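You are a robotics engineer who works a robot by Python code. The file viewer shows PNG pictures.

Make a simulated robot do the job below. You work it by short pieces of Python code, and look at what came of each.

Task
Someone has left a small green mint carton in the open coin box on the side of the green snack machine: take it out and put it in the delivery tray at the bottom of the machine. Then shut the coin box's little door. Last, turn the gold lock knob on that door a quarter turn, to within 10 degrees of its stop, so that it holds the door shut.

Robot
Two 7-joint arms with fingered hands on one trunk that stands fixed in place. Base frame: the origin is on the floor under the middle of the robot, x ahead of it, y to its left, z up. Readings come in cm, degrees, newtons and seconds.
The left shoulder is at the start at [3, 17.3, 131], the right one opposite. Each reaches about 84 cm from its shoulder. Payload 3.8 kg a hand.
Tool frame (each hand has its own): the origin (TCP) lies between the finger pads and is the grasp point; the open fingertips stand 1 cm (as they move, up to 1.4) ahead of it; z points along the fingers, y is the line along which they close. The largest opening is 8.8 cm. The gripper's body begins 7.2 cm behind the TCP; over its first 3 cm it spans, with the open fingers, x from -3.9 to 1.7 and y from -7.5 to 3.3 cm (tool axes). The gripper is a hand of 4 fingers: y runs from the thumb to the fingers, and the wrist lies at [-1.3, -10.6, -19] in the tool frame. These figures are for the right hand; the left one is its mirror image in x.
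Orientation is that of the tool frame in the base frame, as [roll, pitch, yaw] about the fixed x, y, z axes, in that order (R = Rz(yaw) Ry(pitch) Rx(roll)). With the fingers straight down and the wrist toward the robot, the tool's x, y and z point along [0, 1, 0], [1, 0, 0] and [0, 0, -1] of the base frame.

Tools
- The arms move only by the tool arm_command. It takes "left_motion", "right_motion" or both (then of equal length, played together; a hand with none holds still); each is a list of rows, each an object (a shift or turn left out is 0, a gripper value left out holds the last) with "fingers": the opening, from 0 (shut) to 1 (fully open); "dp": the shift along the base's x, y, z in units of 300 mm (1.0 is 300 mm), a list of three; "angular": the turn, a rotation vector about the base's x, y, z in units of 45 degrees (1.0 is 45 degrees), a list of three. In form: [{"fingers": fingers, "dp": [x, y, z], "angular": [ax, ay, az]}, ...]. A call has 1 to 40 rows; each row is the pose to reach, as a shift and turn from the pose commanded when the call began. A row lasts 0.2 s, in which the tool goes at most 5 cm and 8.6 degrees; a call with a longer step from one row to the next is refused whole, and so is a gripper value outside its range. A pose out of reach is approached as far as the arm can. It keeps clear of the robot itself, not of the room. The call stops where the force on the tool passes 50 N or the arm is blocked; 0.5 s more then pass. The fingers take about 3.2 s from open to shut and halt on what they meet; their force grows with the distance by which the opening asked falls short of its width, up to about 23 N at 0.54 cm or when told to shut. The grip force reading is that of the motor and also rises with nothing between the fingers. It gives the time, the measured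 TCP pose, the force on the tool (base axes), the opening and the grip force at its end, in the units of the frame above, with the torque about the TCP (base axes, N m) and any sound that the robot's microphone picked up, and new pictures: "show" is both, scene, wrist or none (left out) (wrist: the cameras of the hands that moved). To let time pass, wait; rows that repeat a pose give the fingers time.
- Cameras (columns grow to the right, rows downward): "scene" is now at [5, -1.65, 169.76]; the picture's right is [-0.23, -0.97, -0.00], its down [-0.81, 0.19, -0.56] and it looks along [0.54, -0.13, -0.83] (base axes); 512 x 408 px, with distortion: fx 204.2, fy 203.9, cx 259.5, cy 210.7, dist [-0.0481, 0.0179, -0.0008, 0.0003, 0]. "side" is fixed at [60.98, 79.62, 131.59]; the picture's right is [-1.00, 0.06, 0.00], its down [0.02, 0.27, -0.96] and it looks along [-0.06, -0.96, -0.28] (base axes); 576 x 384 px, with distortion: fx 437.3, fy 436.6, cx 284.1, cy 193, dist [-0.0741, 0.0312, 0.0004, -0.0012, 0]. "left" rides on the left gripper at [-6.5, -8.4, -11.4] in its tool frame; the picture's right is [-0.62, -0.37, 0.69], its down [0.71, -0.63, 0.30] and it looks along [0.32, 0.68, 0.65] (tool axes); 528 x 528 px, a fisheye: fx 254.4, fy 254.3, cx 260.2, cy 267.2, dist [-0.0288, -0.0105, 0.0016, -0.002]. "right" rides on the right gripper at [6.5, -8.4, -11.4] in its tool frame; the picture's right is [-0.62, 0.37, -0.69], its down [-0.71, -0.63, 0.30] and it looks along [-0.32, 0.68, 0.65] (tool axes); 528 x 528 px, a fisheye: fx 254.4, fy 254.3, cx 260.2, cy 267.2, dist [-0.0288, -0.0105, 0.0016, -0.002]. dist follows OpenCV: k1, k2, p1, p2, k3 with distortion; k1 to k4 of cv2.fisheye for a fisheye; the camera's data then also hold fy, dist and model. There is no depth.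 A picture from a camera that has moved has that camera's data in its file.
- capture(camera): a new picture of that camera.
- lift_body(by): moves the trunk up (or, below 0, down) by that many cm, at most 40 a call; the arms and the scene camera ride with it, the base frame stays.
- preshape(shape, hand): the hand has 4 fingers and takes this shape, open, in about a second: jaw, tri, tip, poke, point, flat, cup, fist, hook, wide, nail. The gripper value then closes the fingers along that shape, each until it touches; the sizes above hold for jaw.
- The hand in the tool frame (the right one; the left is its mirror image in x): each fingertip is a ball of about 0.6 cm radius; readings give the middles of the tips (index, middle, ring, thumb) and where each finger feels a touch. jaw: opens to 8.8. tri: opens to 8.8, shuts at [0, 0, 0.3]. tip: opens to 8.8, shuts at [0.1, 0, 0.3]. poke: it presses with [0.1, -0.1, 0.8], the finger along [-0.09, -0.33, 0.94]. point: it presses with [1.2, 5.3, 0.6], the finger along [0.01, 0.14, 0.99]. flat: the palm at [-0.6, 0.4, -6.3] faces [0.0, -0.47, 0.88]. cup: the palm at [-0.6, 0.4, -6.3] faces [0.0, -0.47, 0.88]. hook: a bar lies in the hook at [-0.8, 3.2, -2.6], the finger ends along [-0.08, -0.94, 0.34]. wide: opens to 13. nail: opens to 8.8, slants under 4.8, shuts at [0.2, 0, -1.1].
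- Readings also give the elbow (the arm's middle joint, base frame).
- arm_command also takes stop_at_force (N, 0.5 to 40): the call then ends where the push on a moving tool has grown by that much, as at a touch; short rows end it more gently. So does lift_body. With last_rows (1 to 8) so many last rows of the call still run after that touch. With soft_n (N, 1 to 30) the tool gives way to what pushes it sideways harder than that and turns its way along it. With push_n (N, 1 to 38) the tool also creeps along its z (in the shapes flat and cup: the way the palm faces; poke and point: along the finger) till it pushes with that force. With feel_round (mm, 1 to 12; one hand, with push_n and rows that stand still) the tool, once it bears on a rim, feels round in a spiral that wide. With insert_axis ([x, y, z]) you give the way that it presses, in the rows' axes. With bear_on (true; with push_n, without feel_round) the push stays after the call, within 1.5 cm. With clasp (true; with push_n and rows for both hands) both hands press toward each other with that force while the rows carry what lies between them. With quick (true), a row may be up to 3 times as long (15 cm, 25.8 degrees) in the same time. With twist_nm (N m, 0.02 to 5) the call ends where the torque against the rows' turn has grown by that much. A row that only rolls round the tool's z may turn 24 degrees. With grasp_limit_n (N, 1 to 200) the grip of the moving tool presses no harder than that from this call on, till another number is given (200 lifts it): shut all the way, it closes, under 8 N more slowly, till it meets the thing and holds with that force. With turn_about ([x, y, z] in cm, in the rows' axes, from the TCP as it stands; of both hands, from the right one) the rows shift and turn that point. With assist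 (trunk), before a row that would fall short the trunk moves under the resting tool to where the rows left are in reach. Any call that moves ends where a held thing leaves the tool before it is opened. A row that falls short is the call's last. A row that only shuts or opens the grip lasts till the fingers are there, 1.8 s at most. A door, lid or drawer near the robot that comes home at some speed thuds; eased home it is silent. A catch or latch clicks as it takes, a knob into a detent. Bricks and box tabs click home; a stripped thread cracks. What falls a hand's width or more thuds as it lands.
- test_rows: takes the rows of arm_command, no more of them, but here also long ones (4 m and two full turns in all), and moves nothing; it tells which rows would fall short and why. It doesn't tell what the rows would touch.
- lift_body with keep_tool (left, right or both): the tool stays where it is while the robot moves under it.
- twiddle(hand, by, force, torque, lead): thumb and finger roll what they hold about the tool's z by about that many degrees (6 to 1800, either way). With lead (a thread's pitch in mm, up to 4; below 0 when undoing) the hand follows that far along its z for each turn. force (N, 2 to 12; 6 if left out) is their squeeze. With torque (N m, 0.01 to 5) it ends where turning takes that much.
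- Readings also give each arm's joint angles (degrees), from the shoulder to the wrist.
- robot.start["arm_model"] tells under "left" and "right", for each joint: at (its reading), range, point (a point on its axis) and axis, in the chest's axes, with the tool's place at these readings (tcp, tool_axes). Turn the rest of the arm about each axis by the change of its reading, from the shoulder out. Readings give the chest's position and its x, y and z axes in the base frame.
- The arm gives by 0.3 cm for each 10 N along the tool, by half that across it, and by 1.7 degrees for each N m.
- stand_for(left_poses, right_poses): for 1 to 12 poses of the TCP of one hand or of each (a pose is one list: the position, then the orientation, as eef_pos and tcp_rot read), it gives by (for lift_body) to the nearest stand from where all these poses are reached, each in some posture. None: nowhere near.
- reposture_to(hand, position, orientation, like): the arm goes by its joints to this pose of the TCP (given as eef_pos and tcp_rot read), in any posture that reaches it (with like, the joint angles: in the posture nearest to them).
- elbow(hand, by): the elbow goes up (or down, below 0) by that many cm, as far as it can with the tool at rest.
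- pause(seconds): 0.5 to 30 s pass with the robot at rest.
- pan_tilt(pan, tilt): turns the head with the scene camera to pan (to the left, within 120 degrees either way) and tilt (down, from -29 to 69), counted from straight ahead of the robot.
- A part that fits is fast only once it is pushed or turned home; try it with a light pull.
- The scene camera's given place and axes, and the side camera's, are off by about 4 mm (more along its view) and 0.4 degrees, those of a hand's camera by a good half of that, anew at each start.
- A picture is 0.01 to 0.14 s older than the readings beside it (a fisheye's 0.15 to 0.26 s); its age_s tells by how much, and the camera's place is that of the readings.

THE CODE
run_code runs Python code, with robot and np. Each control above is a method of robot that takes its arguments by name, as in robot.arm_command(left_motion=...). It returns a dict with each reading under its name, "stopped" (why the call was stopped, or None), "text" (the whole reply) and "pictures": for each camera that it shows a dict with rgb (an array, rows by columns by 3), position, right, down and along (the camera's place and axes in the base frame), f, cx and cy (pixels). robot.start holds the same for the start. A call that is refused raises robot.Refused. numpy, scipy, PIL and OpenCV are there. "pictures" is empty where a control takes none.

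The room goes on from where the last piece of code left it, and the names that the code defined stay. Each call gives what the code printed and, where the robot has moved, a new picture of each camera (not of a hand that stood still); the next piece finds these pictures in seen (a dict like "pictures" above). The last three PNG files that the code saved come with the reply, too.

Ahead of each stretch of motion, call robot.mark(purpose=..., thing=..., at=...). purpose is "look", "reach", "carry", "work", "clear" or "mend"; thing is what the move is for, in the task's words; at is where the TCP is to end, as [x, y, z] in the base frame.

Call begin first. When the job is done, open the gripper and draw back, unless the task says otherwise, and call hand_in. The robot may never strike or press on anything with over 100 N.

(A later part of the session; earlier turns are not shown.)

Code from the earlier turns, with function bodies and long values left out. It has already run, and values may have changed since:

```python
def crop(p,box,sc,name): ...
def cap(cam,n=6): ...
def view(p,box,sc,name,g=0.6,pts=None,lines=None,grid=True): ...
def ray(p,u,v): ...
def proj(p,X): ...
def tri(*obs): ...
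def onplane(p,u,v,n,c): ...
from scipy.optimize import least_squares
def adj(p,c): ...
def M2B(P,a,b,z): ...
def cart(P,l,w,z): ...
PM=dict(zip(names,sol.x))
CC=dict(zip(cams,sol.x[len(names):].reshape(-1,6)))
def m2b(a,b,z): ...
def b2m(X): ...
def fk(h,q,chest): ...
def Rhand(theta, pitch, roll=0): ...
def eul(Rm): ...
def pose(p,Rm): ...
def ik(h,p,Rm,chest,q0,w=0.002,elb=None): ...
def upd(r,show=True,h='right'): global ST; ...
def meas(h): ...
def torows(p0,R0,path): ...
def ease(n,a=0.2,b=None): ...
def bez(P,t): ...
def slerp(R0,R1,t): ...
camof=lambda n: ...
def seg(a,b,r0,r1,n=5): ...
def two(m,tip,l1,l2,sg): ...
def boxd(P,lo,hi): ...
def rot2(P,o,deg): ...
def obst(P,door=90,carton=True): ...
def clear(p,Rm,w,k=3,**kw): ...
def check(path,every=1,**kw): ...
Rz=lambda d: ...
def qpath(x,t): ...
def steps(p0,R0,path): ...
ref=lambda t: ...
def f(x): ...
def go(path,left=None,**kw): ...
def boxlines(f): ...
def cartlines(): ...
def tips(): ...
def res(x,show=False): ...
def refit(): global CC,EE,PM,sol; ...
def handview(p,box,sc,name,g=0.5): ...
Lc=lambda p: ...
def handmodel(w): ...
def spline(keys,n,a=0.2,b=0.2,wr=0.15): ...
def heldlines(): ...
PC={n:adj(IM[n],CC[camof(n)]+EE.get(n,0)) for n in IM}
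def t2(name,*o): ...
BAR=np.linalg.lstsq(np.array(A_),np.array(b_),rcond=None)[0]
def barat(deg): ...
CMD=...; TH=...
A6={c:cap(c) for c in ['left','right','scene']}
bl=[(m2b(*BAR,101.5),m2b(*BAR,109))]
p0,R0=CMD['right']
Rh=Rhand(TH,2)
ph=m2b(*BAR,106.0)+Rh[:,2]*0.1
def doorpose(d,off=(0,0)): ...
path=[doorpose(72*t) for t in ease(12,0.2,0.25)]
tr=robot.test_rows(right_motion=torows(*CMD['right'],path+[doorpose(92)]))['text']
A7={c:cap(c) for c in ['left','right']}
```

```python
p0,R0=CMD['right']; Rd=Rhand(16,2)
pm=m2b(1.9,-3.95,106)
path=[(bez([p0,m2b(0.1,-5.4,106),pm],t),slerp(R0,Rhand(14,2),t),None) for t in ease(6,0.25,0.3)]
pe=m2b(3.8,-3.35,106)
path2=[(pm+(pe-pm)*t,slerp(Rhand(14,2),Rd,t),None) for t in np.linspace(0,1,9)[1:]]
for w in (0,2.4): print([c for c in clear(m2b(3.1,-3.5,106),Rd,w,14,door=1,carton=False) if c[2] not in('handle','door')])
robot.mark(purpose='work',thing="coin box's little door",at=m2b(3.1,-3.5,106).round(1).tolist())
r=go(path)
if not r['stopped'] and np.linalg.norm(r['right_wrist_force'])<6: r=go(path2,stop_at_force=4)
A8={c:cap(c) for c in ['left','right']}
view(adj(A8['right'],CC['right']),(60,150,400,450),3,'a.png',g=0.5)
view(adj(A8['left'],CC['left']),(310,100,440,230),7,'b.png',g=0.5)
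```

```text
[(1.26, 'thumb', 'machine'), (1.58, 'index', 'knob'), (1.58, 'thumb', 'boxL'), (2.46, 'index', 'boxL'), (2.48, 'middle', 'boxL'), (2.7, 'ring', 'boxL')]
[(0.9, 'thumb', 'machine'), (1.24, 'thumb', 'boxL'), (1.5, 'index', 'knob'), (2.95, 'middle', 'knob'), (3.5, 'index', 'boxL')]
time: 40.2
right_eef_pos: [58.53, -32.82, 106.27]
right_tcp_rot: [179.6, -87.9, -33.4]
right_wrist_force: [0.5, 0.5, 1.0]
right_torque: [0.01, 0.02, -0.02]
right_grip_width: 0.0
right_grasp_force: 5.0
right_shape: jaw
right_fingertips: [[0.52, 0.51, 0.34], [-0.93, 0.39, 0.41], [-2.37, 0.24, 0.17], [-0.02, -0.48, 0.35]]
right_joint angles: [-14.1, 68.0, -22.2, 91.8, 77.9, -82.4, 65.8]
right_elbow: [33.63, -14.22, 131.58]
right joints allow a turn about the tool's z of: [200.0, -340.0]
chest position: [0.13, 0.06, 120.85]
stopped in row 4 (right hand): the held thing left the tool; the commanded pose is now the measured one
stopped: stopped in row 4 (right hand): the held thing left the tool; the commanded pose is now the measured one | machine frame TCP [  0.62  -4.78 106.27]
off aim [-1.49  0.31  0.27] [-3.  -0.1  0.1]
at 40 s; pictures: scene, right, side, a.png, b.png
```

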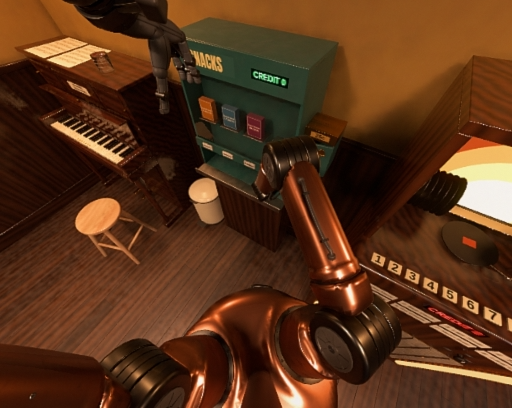

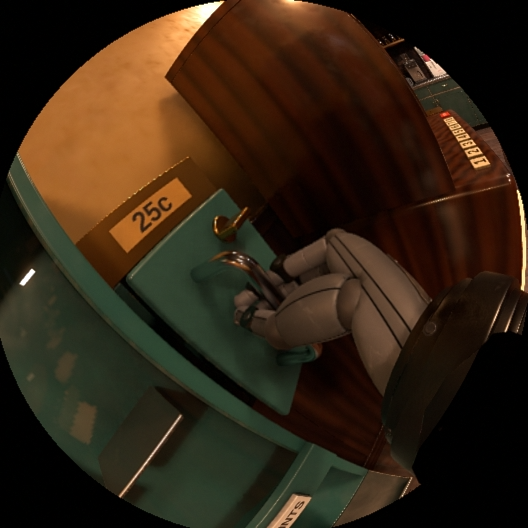

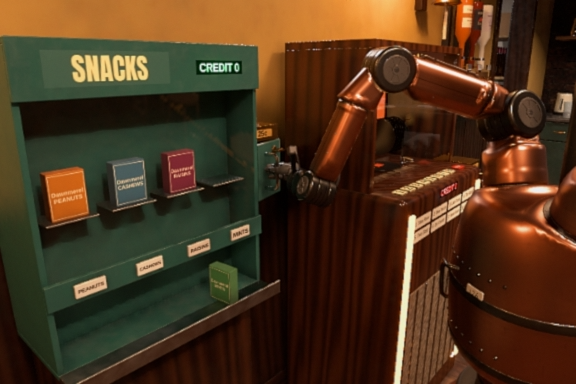

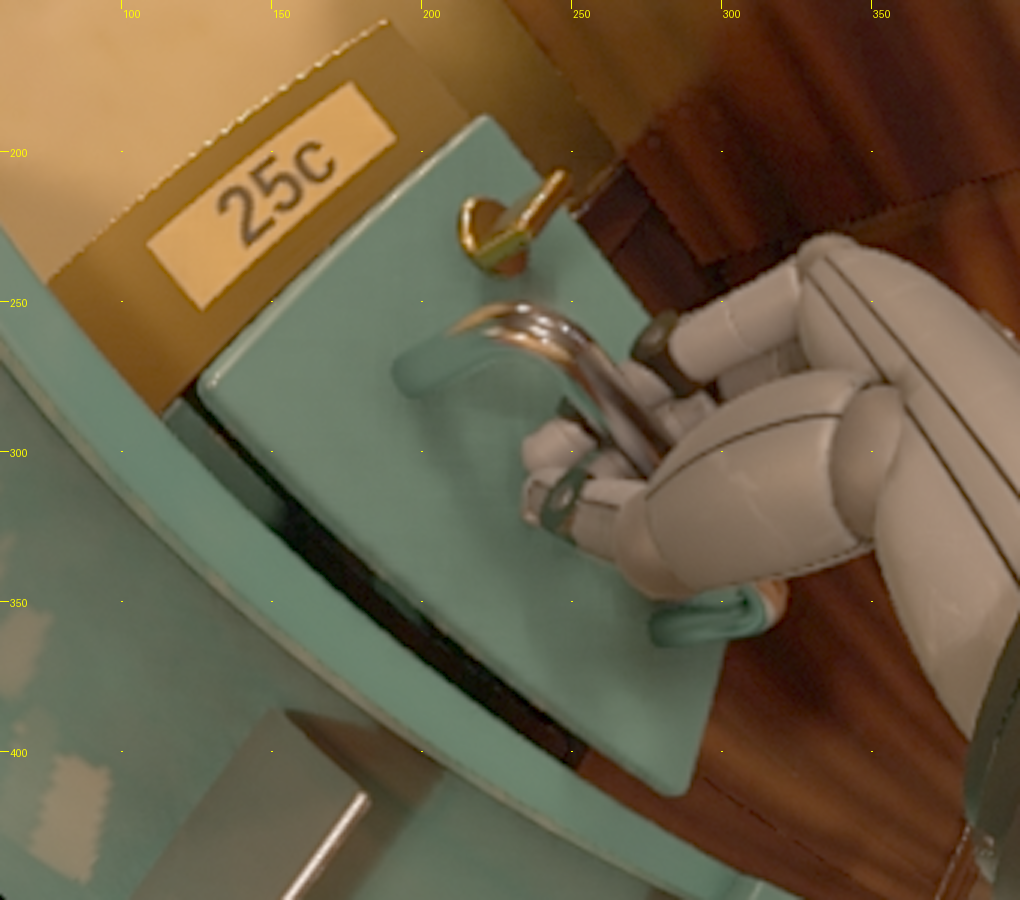

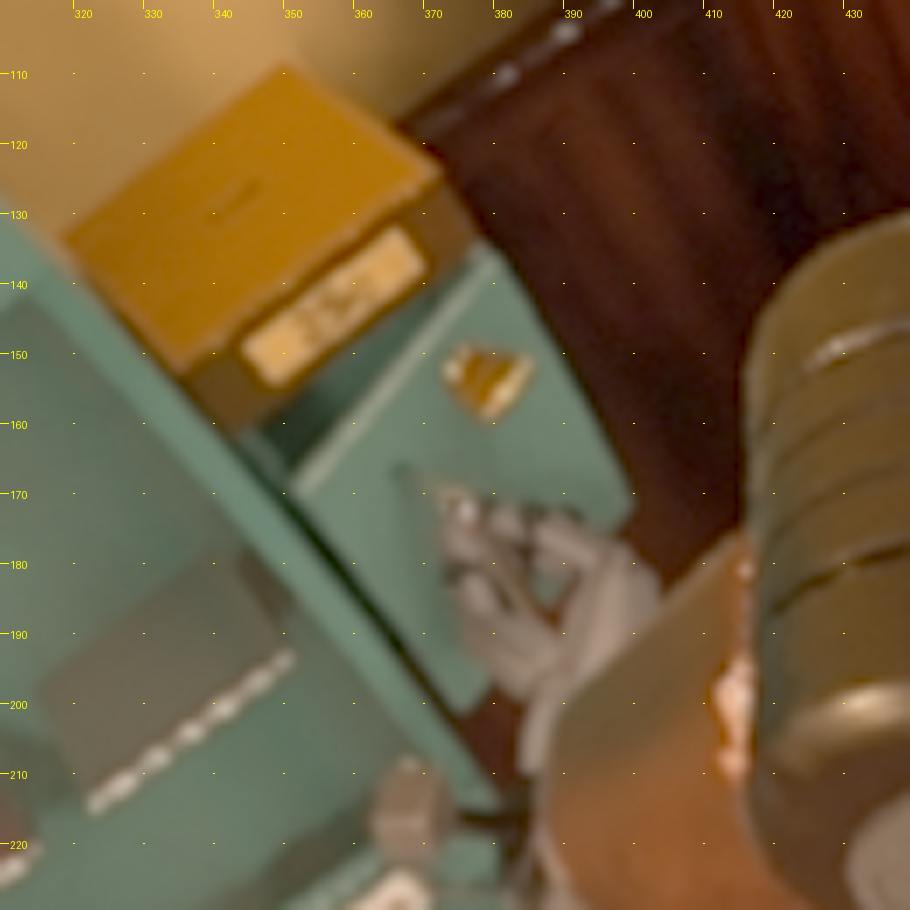

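```python
p0,R0=CMD['right']; pe=m2b(3.8,-3.4,106.2)
path2=[(bez([p0,m2b(2,-3.8,106.2),pe],t),slerp(R0,Rd,t),None) for t in ease(11,0.05,0.5)]
r=go(path2,stop_at_force=5)
A8={c:cap(c) for c in ['left','right']}
view(adj(A8['right'],CC['right']),(60,120,400,450),3,'a.png',g=0.5)
view(adj(A8['left'],CC['left']),(310,100,440,230),7,'b.png',g=0.5)
```

```text
time: 42.2
right_eef_pos: [60.78, -33.37, 106.21]
right_tcp_rot: [177.6, -88.3, -28.1]
right_wrist_force: [-0.1, 3.3, 1.0]
right_torque: [0.0, 0.02, -0.08]
right_grip_width: 0.0
right_grasp_force: 8.8
right_shape: jaw
right_fingertips: [[0.47, 0.21, 0.32], [-0.92, 0.22, 0.28], [-2.27, -0.14, 0.1], [-0.22, -0.39, 0.32]]
right_touch: [-, -, -, [0.0, -0.62, -2.33]]
right_joint angles: [-12.9, 68.9, -23.1, 88.7, 74.2, -79.6, 64.9]
right_elbow: [33.9, -15.05, 130.8]
right joints allow a turn about the tool's z of: [200.0, -340.0]
chest position: [0.12, 0.1, 120.84]
heard: click
stopped in row 7 (right hand): the force on the tool changed by as much as was asked; the commanded pose now lies on the row's line, as far along as the tool got
stopped: stopped in row 7 (right hand): the force on the tool changed by as much as was asked; the commanded pose now lies on the row's line, as far along as the tool got | machine frame TCP [  2.61  -3.59 106.21]
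off aim [-0.98  0.71  0.01] [-1.7  0.3 -0. ]
at 42 s; pictures: scene, right, side, a.png, b.png
```

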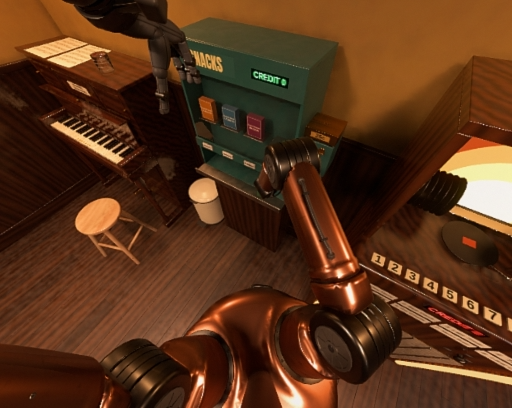

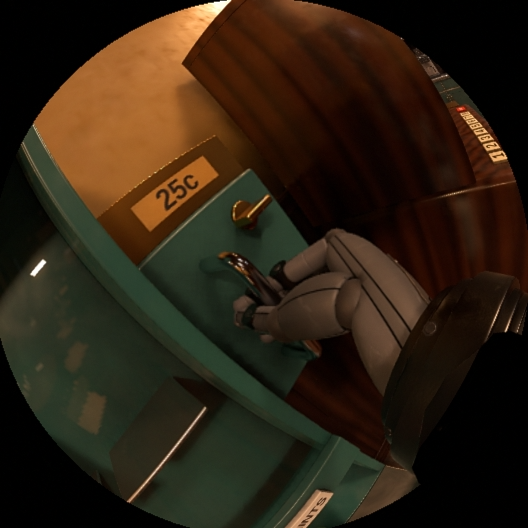

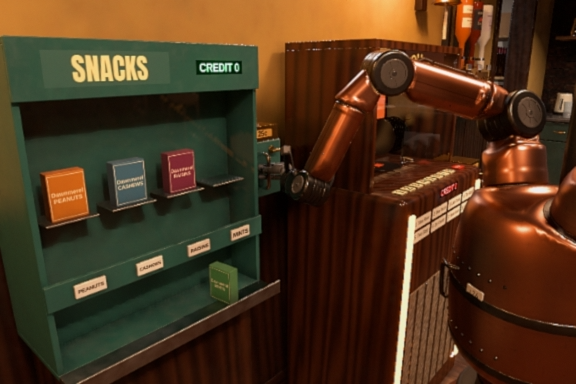

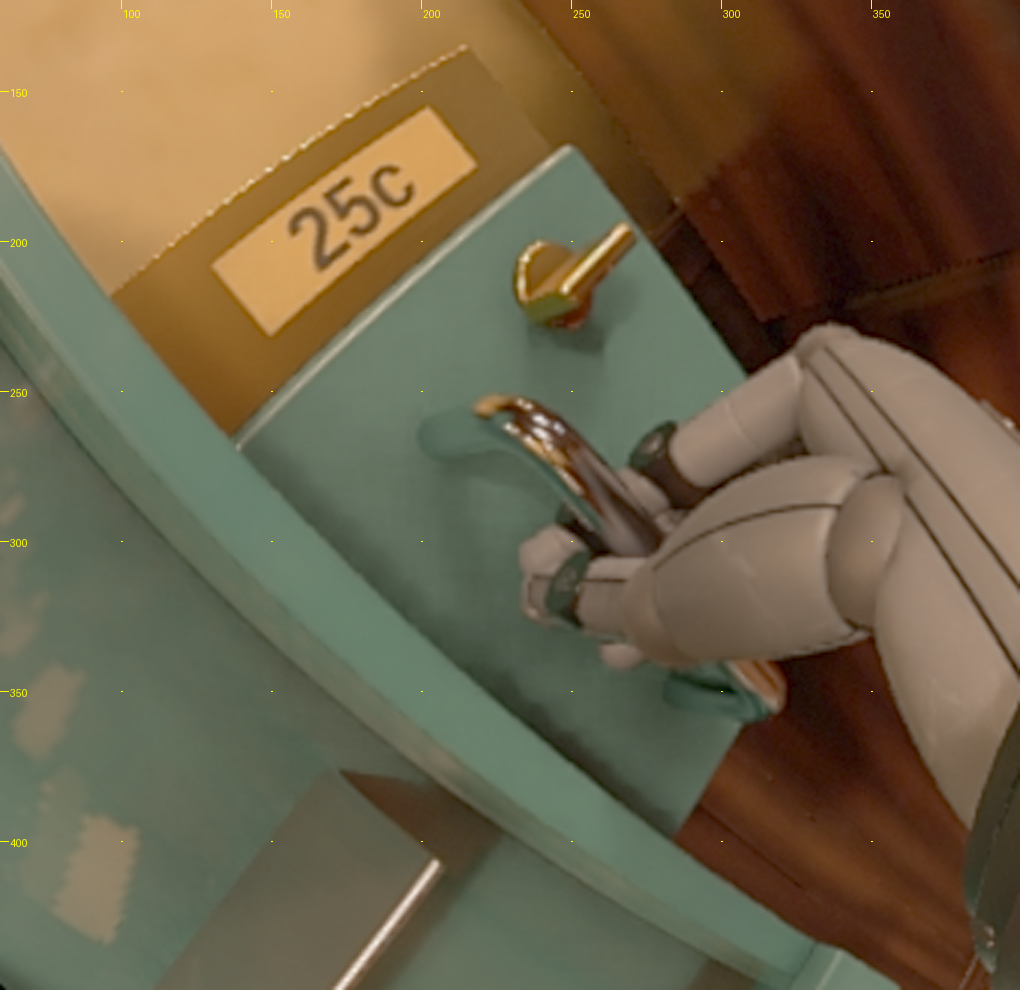

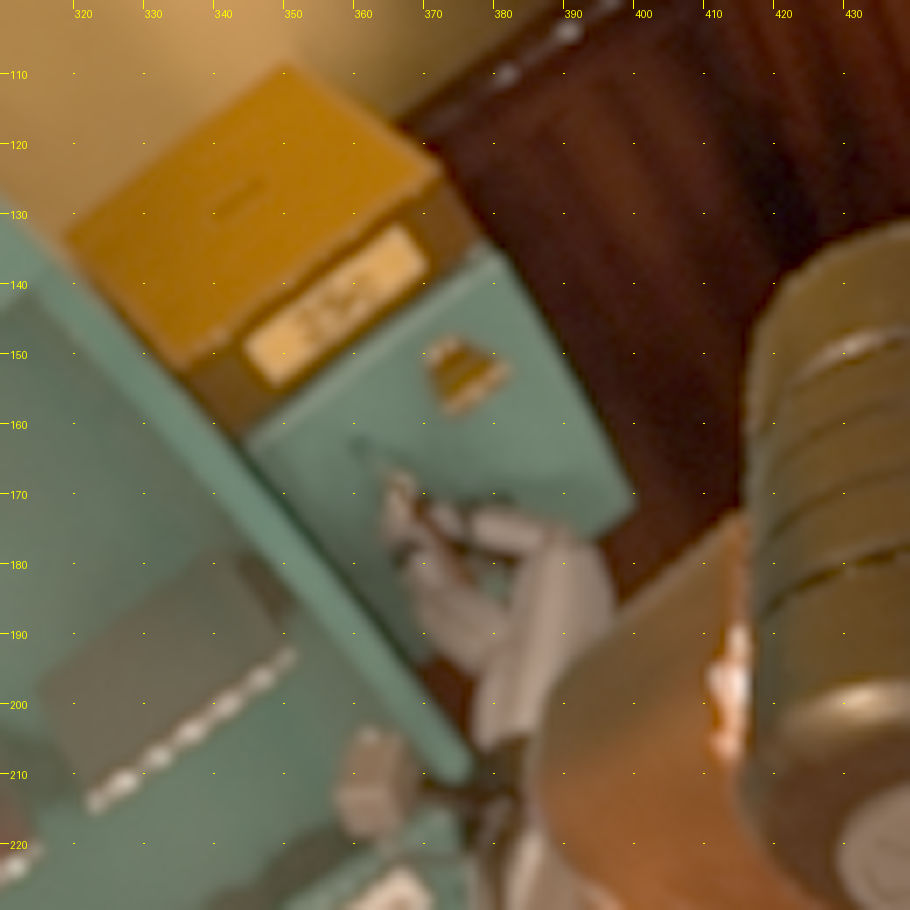

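```python
P=PM
LAB={'tl':(P['ga'],P['qb0'],P['qz1']),'tr':(P['ga'],P['qb1'],P['qz1']),'br':(P['ga'],P['qb1'],P['qz0']),'bl':(P['ga'],P['qb0'],P['qz0']),
     'gr':(P['ga'],P['gb1'],P['gz1']),'gl':(P['ga'],P['gb0'],P['gz1']),'gbr':(P['ga1'],P['gb1'],P['gz1']),'rail':(P['ma'],0,P['rz1'])}
def locate(p,cam,obs,sg=0.15):
    f=lambda e:np.r_[np.ravel([proj(adj(p,CC[cam]+e),m2b(*LAB[k]))-uv for k,uv in obs.items()])/0.6,e/sg]
    s=least_squares(f,np.zeros(6)); print(cam,s.x.round(2),(s.fun[:-6]*0.6).round(1)); return adj(p,CC[cam]+s.x)
PC['r8']=locate(A8['right'],'right',{'tl':(129.5,208),'tr':(202,154.3),'br':(219,175),'bl':(149.5,232),'gr':(215.5,134),'rail':(339,436)})
PC['l8']=locate(A8['left'],'left',{'tl':(344,148.5),'tr':(366.3,131.7),'br':(370.7,138.3),'bl':(348.7,155),'gr':(372.7,124),'gl':(335,152.3),'gbr':(350,108.3)})
k1=t2('wing left',('r8',247,220.3),('l8',374,158.3)); k2=t2('wing right',('r8',270,195.5),('l8',382.3,152))
t2('door tr',('r8',249.5,167.7),('l8',380.3,136.2))
for n,u,v in (('l8',344.8,163.3),('l8',380.3,136.2),('r8',139,269),('r8',249.5,168)): print(n,b2m(onplane(PC[n],u,v,[0,0,1],112.65)).round(2))
na=m2b(1,0,0)-m2b(0,0,0)
def on_a(p,u,v,a): return b2m(onplane(p,u,v,na,na@m2b(a,0,0)))
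for u,v in ((139,269),(249.5,168)): print(on_a(PC['r8'],u,v,3.95).round(2))
KN=(k1+k2)/2; print(KN)
ln=[(m2b(3.95,-0.66,112.65),m2b(3.95,-12.5,112.65)),(m2b(3.95,-12.5,97.8),m2b(3.95,-12.5,112.65)),(m2b(3.95,-0.66,97.8),m2b(3.95,-12.5,97.8)),(m2b(3.95,KN[1],KN[2]),m2b(*KN))]
view(PC['r8'],(205,160,295,250),10,'a.png',g=0.5,lines=ln)
view(PC['l8'],(330,120,410,200),11,'b.png',g=0.5,lines=ln)
```

```text
right [ 0.1   0.11 -0.14 -0.03 -0.   -0.14] [-1.  -0.4  0.6  0.1  0.4  0.2 -0.3  0.5 -0.1  0.3  0.5 -0.6]
left [-0.01 -0.07 -0.    0.07  0.01 -0.04] [ 0.3  0.6  0.2  0.3 -0.4 -0.5 -0.1 -0.5 -0.7 -0.1  0.3 -0.1  0.6 -0.1]
wing left [  1.89  -7.47 110.07] [[0.5, -0.1], [-0.1, -0.0]]
wing right [  1.71 -10.25 110.23] [[0.0, 0.0], [0.0, 0.0]]
door tr [  3.97 -12.53 112.63] [[-0.1, 0.0], [0.0, 0.0]]
l8 [  4.    -0.71 112.65]
l8 [  3.96 -12.52 112.65]
r8 [ -2.77   0.63 112.65]
r8 [  2.2  -10.77 112.65]
[  3.95  -0.7  112.4 ]
[  3.95 -12.49 112.61]
[  1.80262167  -8.85594382 110.15      ]
at 42 s; pictures: a.png, b.png
```

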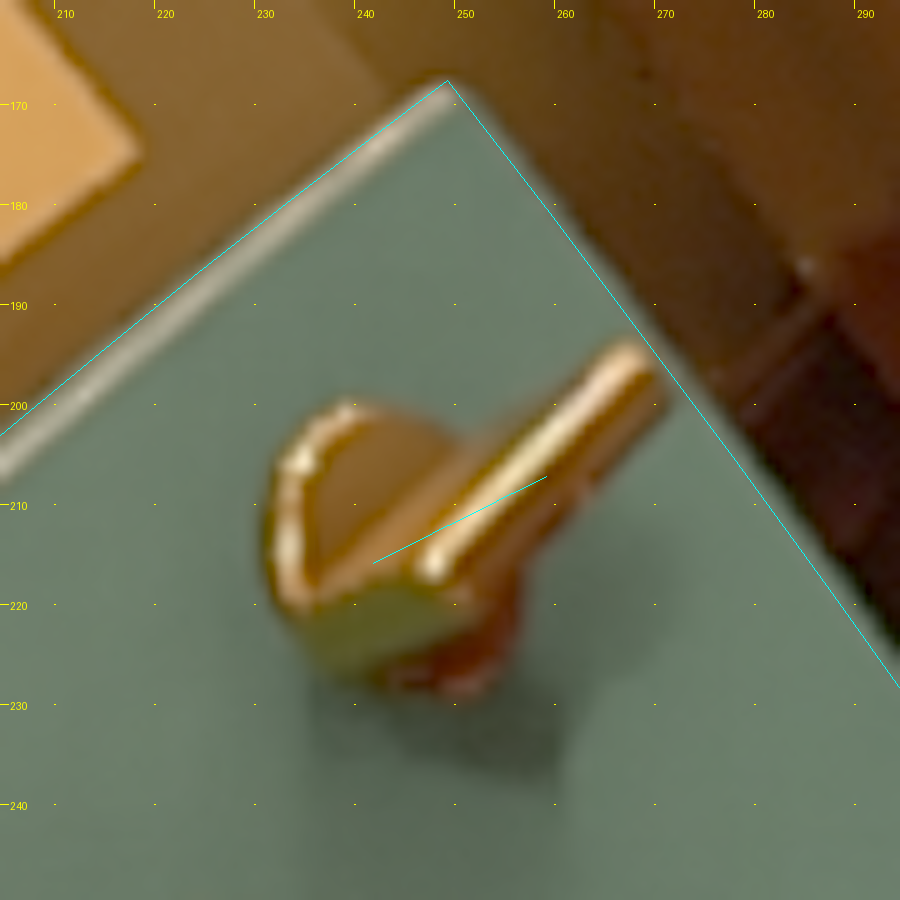

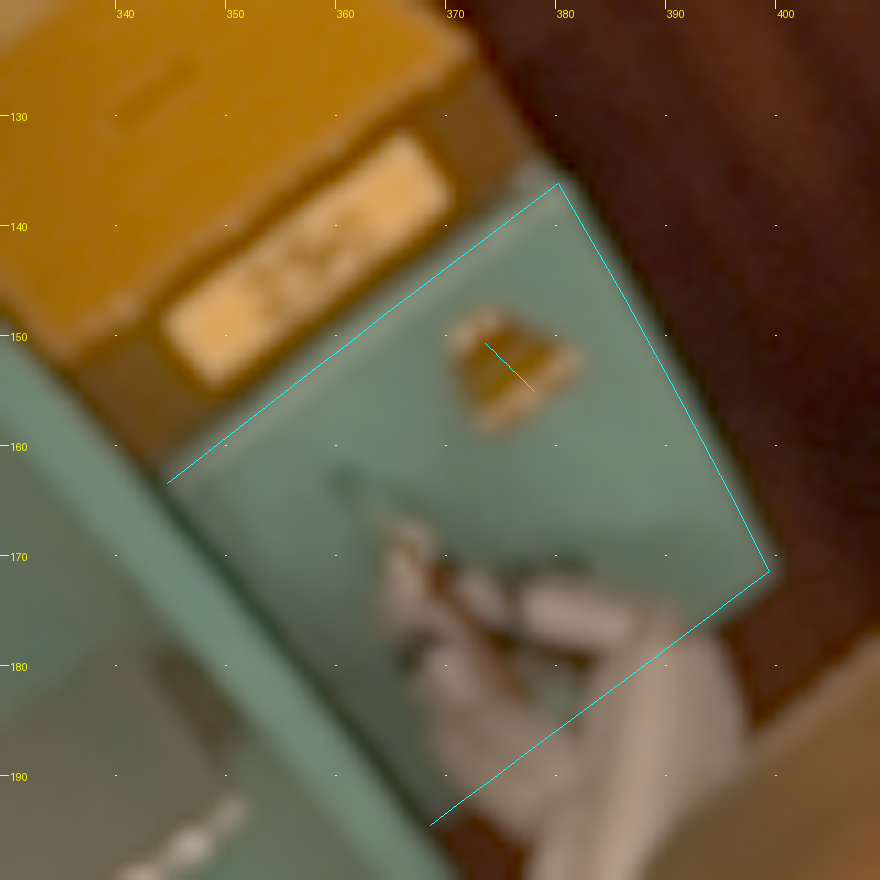

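```python
KB,KZ=-8.85,110.15
def knobpose(a,roll,f=None,db=0,dz=0):
    Rm=Rhand(0,0,roll); return m2b(a,KB+db,KZ+dz)-Rm@np.array([-0.2,0,0]),Rm,f
p0,R0=CMD['right']; c0=b2m(p0); ke=b2m(knobpose(-0.2,-90)[0])
path=[(p0,R0,0.3)]+spline([(*c0,14.3,1.7,0,.3),(-1.6,-4.5,106.4,13,1.7,-4,.3),(-2.7,-6,107.8,8,1,-32,.29),(-2,-8.2,109.7,2,0,-68,.27),(*ke,0,0,-90,.26)],16,0.2,0.2,wr=0.15)
check(path,1,door=1,carton=False); print(steps(p0,R0,path))
t1=robot.test_rows(right_motion=torows(p0,R0,path+[knobpose(2.2,-90),knobpose(2.2,-40),knobpose(2.2,15)]))['text']; print(t1)
print(robot.test_rows(right_motion=torows(p0,R0,path+[knobpose(2.2,-90),knobpose(2.2,-140),knobpose(2.2,-178)]))['text'])
if t1.startswith('every') and steps(p0,R0,path)[1]<8.55:
    robot.mark(purpose='reach',thing='gold lock knob',at=knobpose(2.2,-90)[0].round(1).tolist())
    r=go(path)
    A9={c:cap(c) for c in ['left','right']}
    kl=boxlines(lambda i,j,k:m2b([1.75,3.55][i],KB+[-1.4,1.4][j],KZ+[-.3,.3][k]))
    view(adj(A9['right'],CC['right']),(110,180,370,440),4,'a.png',g=0.5,lines=kl,pts=tips())
    view(adj(A9['left'],CC['left']),(320,110,440,220),8,'b.png',g=0.5,pts=tips())
```

```text
1 [  2.6  -3.6 106.2] [-13.  69. -23.  89.  74. -80.  65.] 0.0 [(-0.05, 'index', 'door'), (-0.01, 'middle', 'door')]
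2 [  2.3  -3.6 106.2] [-13.  69. -23.  90.  74. -80.  66.] 0.0 [(0.26, 'index', 'door'), (0.3, 'middle', 'door')]
3 [  1.4  -3.8 106.2] [-14.  68. -23.  91.  75. -81.  66.] 0.0 [(0.5, 'index', 'handle'), (0.51, 'middle', 'handle')]
4 [ 1.000e-01 -4.000e+00  1.063e+02] [-15.  68. -23.  94.  75. -82.  67.] 0.0 [(0.73, 'index', 'handle'), (0.76, 'middle', 'handle')]
5 [ -1.2  -4.3 106.3] [-16.  68. -23.  96.  76. -84.  68.] 0.0 [(1.07, 'index', 'handle'), (1.12, 'thumb', 'handle')]
6 [ -1.9  -4.7 106.5] [-17.  69. -23.  97.  77. -86.  66.] 0.0 [(1.43, 'thumb', 'handle'), (1.6, 'index', 'handle')]
7 [ -2.3  -5.2 106.9] [-18.  71. -25.  97.  78. -90.  61.] 0.0 [(1.69, 'thumb', 'handle'), (2.15, 'index', 'handle')]
8 [ -2.6  -5.6 107.4] [-19.  73. -28.  97.  78. -94.  55.] 0.0 [(1.89, 'thumb', 'handle'), (2.6, 'index', 'handle')]
9 [ -2.7  -6.1 107.9] [-20.  75. -31.  97.  77. -97.  49.] 0.0 [(1.88, 'thumb', 'handle'), (2.9, 'index', 'handle')]
10 [ -2.6  -6.7 108.4] [-20.  77. -33.  98.  76. -99.  44.] 0.0 [(1.87, 'thumb', 'handle'), (3.05, 'middle', 'knob')]
11 [ -2.5  -7.3 109. ] [ -21.   78.  -36.   99.   75. -100.   39.] 0.0 [(2.08, 'thumb', 'handle'), (2.96, 'middle', 'knob')]
12 [ -2.2  -7.9 109.4] [ -21.   79.  -39.  101.   73. -101.   34.] 0.0 [(2.46, 'thumb', 'handle'), (2.79, 'middle', 'knob')]
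13 [ -2.   -8.2 109.7] [ -22.   81.  -42.  102.   71. -102.   28.] 0.0 [(2.56, 'middle', 'knob'), (2.6, 'index', 'knob')]
14 [ -1.4  -8.5 110. ] [ -22.   82.  -45.  103.   68. -102.   23.] 0.0 [(2.03, 'middle', 'knob'), (2.08, 'index', 'knob')]
15 [ -0.8  -8.6 110.1] [ -22.   83.  -48.  104.   65. -101.   19.] 0.0 [(1.43, 'middle', 'knob'), (1.47, 'index', 'knob')]
16 [ -0.3  -8.6 110.1] [ -22.   84.  -50.  104.   64. -100.   17.] 0.0 [(1.05, 'middle', 'knob'), (1.06, 'index', 'knob')]
17 [ -0.2  -8.6 110.2] [ -22.   84.  -50.  104.   63. -100.   16.] 0.0 [(0.93, 'index', 'knob'), (0.93, 'middle', 'knob')]
[ 1.37 10.7 ]
every row is in reach
right fingertips at the last pose, as now bent (base frame): [[56.7, -37.4, 110.7], [56.9, -37.2, 109.4], [57.3, -36.5, 108.2], [57.1, -36.9, 110.2]]
every row is in reach
right fingertips at the last pose, as now bent (base frame): [[57.1, -37.0, 109.6], [57.0, -37.0, 110.9], [56.6, -37.2, 112.2], [56.7, -37.4, 110.1]]
at 42 s; pictures: scene, side
```

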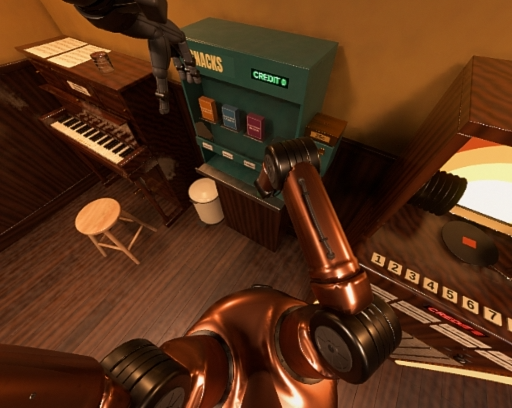

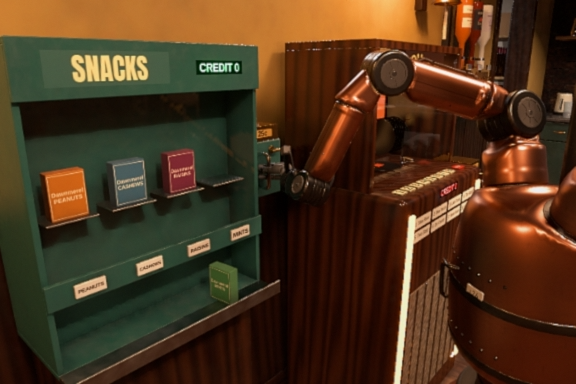

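```python
path=[(p0,R0,0.32)]+spline([(*c0,14.3,1.7,0,.32),(-1.6,-4.4,106.4,13,1.7,-4,.32),(-2.7,-6,107.8,8,1,-32,.3),(-2,-8.2,109.7,2,0,-68,.27),(*ke,0,0,-90,.26)],19,0.2,0.15,wr=0.22)
print(steps(p0,R0,path))
robot.mark(purpose='reach',thing='gold lock knob',at=knobpose(2.2,-90)[0].round(1).tolist())
r=go(path)
A9={c:cap(c) for c in ['left','right']}
kl=boxlines(lambda i,j,k:m2b([1.75,3.55][i],KB+[-1.4,1.4][j],KZ+[-.3,.3][k]))
view(adj(A9['right'],CC['right']),(110,180,370,440),4,'a.png',g=0.5,lines=kl,pts=tips())
view(adj(A9['left'],CC['left']),(320,110,440,220),8,'b.png',g=0.5,pts=tips())
```

```text
[1.39 8.1 ]
time: 47.4
right_eef_pos: [55.19, -35.01, 110.07]
right_tcp_rot: [90.5, 0.0, 44.9]
right_wrist_force: [-0.2, -0.7, 0.4]
right_torque: [-0.01, 0.0, 0.01]
right_grip_width: 2.39
right_grasp_force: 0.1
right_shape: jaw
right_fingertips: [[0.54, 1.74, 0.29], [-0.9, 1.81, 0.48], [-2.3, 1.82, -0.05], [0.06, -1.88, 0.26]]
right_joint angles: [-23.7, 85.6, -52.2, 104.3, 64.6, -97.6, 16.6]
right_elbow: [33.47, -7.69, 124.54]
right joints allow a turn about the tool's z of: [200.0, -260.0]
chest position: [0.13, 0.05, 120.79]
stopped: None | machine frame TCP [ -0.2   -8.69 110.07]
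off aim [-0.03 -0.03 -0.08] [ 0.5 -0.3  0. ]
at 47 s; pictures: scene, right, side, a.png, b.png
```

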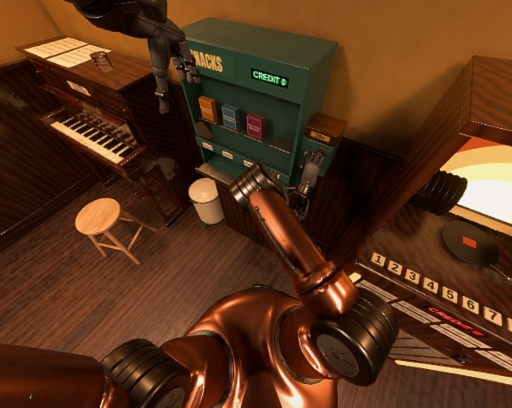

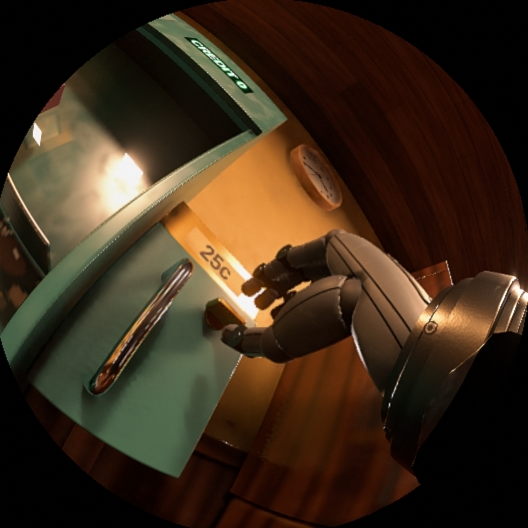

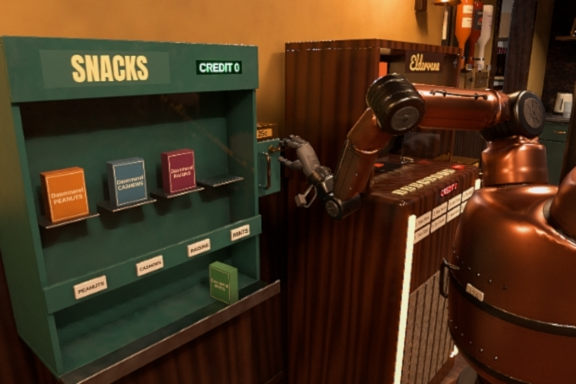

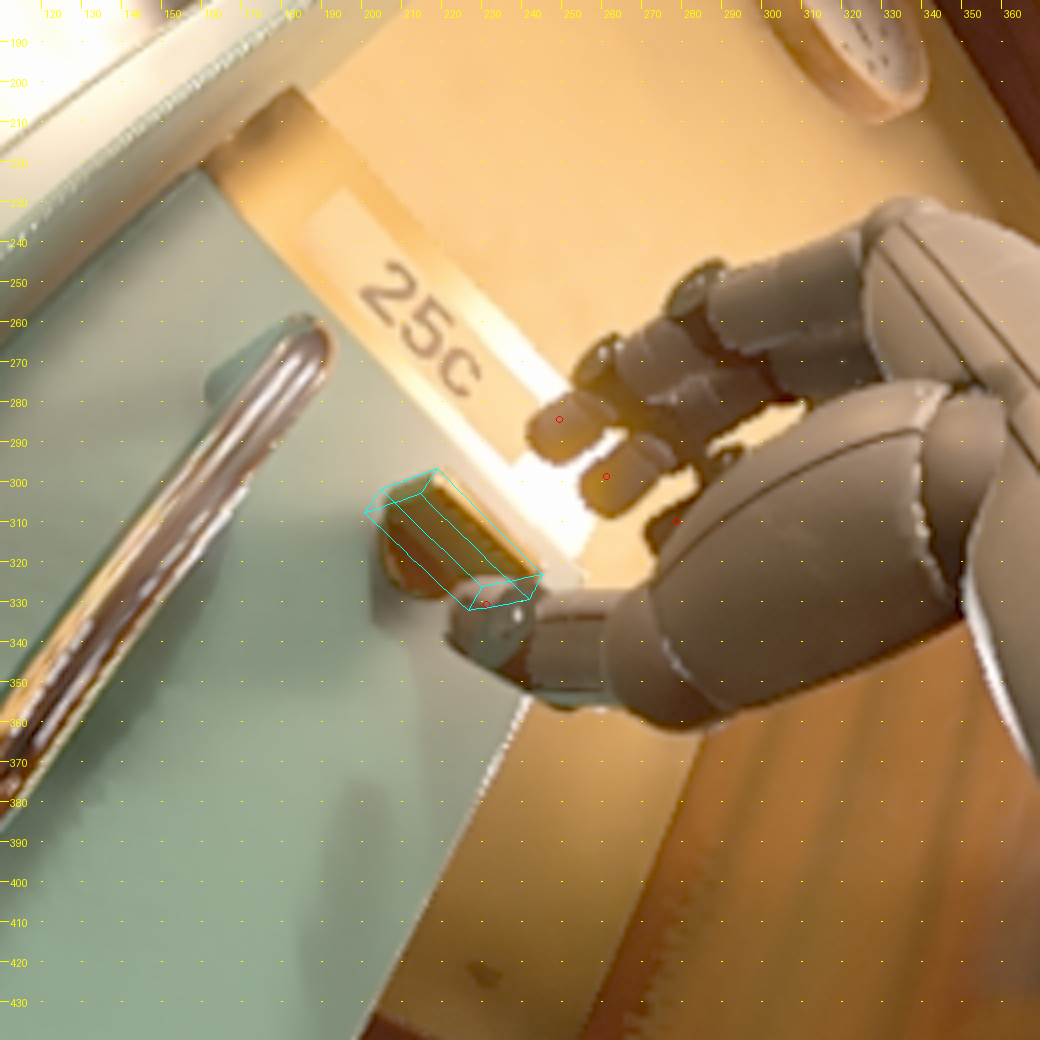

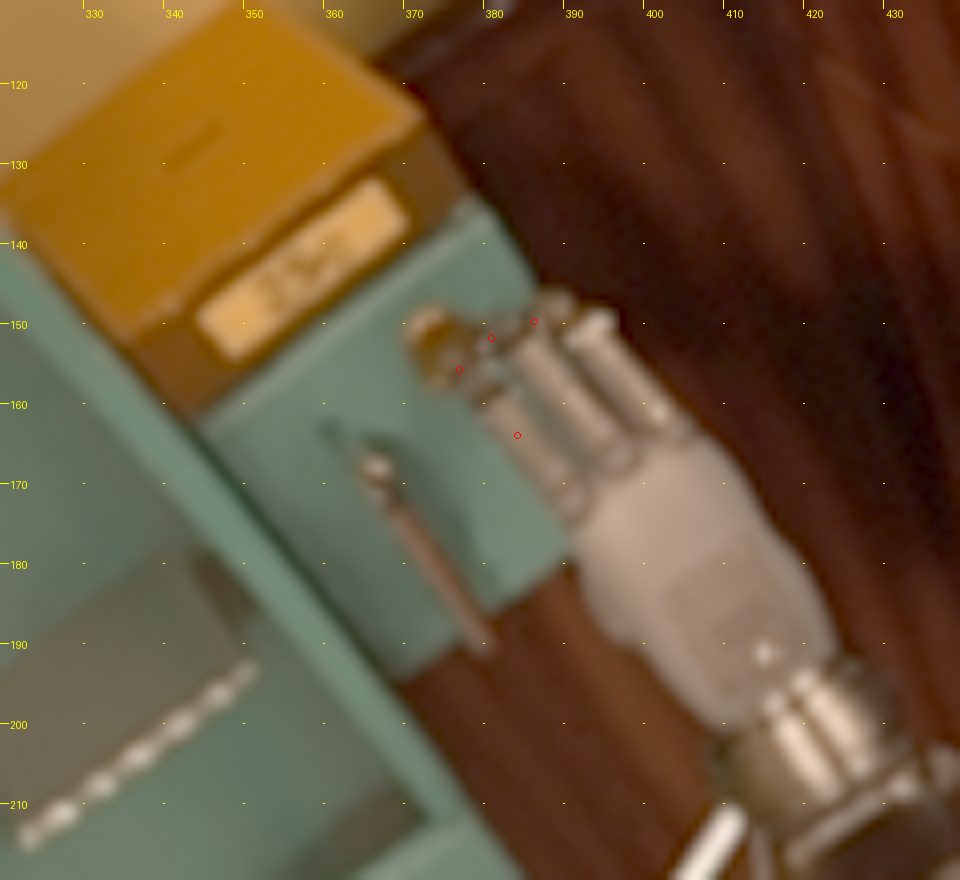

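```python
path=[knobpose(-0.2+2.45*t,-90,0.26-0.06*t) for t in ease(4,0.3,0.4)]+[knobpose(2.25,-90,0.0)]
r=go(path,grasp_limit_n=16)
def look():
    global AA
    AA={c:cap(c) for c in ['left','right']}
    view(adj(AA['right'],CC['right']),(130,190,370,430),4,'a.png',g=0.6)
    view(adj(AA['left'],CC['left']),(320,110,440,220),8,'b.png',g=0.5)
look()
```

```text
time: 49.8
right_eef_pos: [57.05, -36.66, 110.14]
right_tcp_rot: [90.2, 0.0, 45.2]
right_wrist_force: [-0.5, 2.4, 1.4]
right_torque: [-0.05, -0.01, 0.04]
right_grip_width: 0.77
right_grasp_force: 5.0
right_shape: jaw
right_fingertips: [[0.57, 1.19, 0.45], [-0.96, 1.31, 0.25], [-2.27, 0.85, -0.03], [0.04, -0.52, 0.15]]
right_touch: [[0.21, 1.35, 1.02], -, -, [0.04, 0.01, 0.15]]
right_joint angles: [-21.1, 85.8, -53.7, 99.9, 62.8, -95.6, 15.3]
right_elbow: [34.14, -9.05, 124.09]
right joints allow a turn about the tool's z of: [210.0, -260.0]
chest position: [0.13, 0.08, 120.8]
stopped: None | machine frame TCP [  2.28  -8.55 110.14]
off aim [ 0.09  0.05 -0.01] [ 0.2  0.  -0. ]
at 50 s; pictures: scene, right, side, a.png, b.png
```

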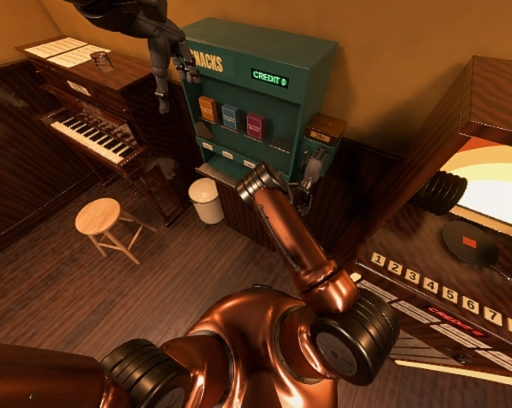

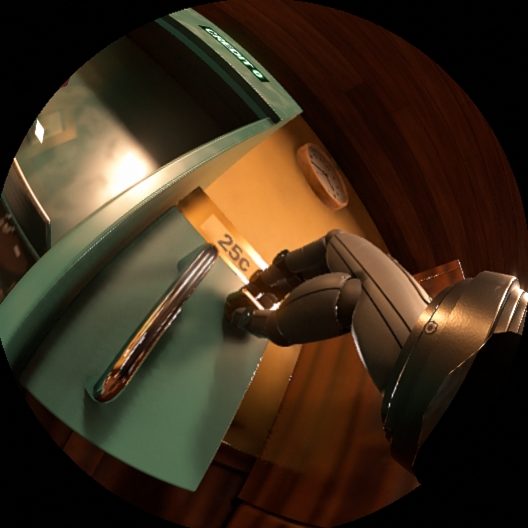

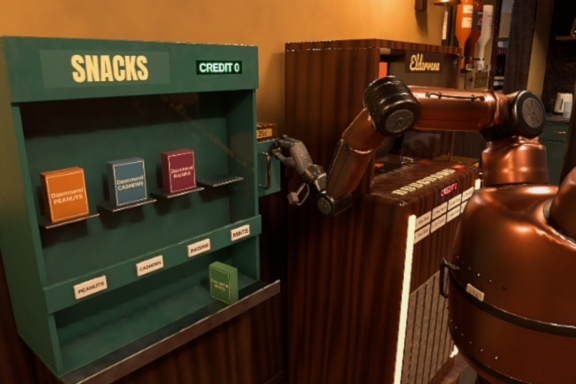

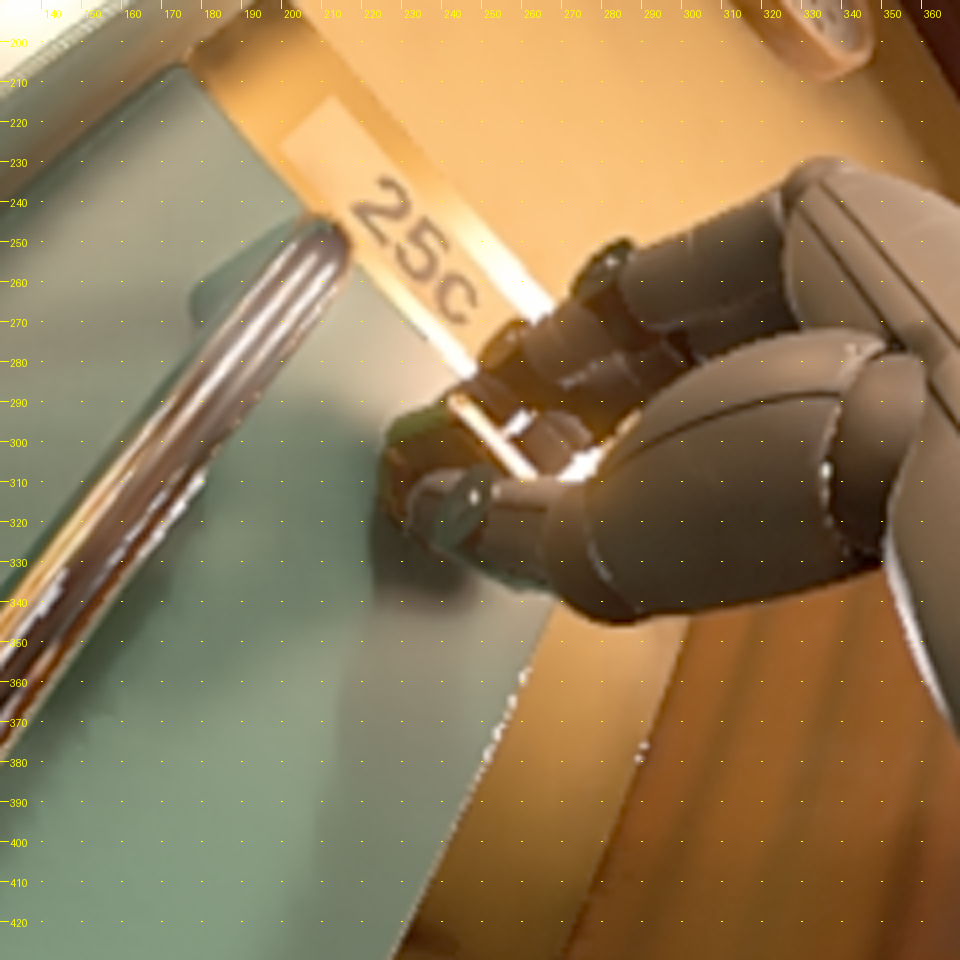

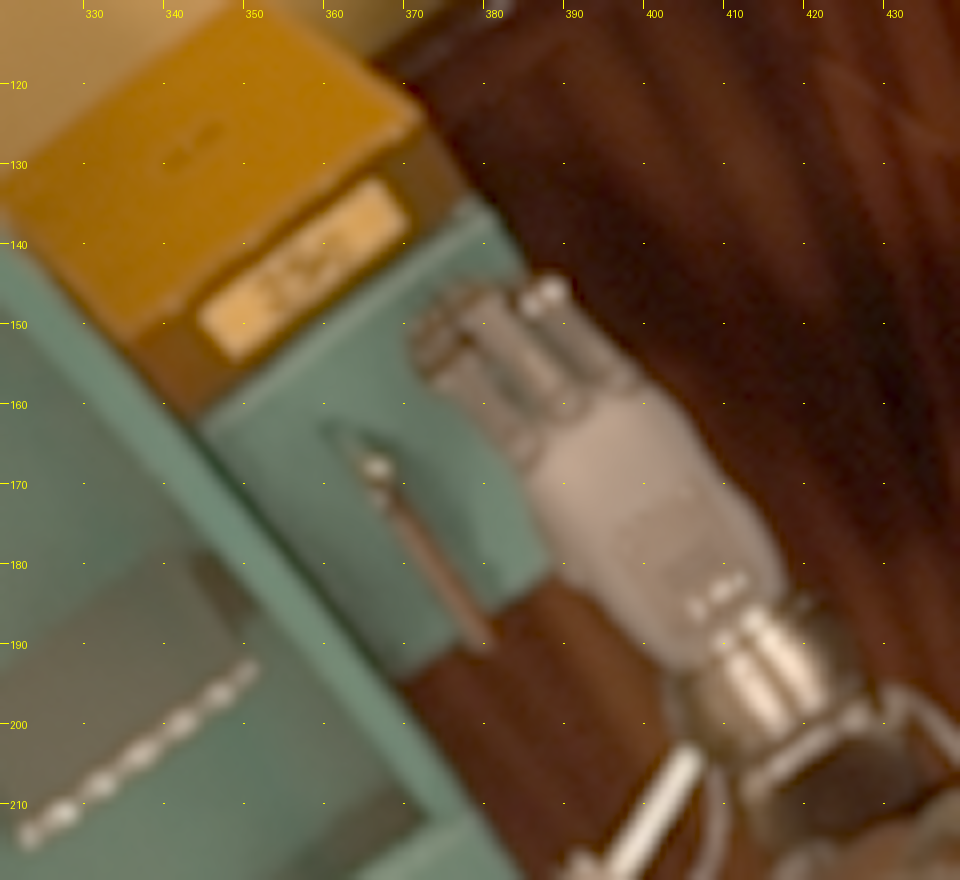

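```python
KZ=110.36; KA=1.98; KB=-8.9
r=go([knobpose(KA,-90,0.0),knobpose(KA,-90,0.0)])
look()
```

```text
time: 50.7
right_eef_pos: [56.76, -36.79, 110.14]
right_tcp_rot: [90.6, -0.1, 44.9]
right_wrist_force: [1.3, -0.3, -3.9]
right_torque: [0.01, 0.01, 0.0]
right_grip_width: 0.8
right_grasp_force: 9.6
right_shape: jaw
right_fingertips: [[0.46, 1.03, 0.26], [-0.9, 1.19, 0.19], [-2.27, 0.85, -0.03], [0.07, -0.51, 0.18]]
right_touch: [[0.56, 0.58, 0.32], -, -, [0.1, 0.0, 0.18]]
right_joint angles: [-21.3, 85.5, -53.7, 100.6, 62.8, -95.6, 15.6]
right_elbow: [34.27, -8.76, 124.63]
right joints allow a turn about the tool's z of: [210.0, -260.0]
chest position: [0.18, 0.02, 120.79]
stopped: None | machine frame TCP [  2.17  -8.85 110.14]
off aim [ 0.03 -0.24 -0.22] [ 0.6 -0.3  0.1]
at 51 s; pictures: scene, side, a.png, b.png
```

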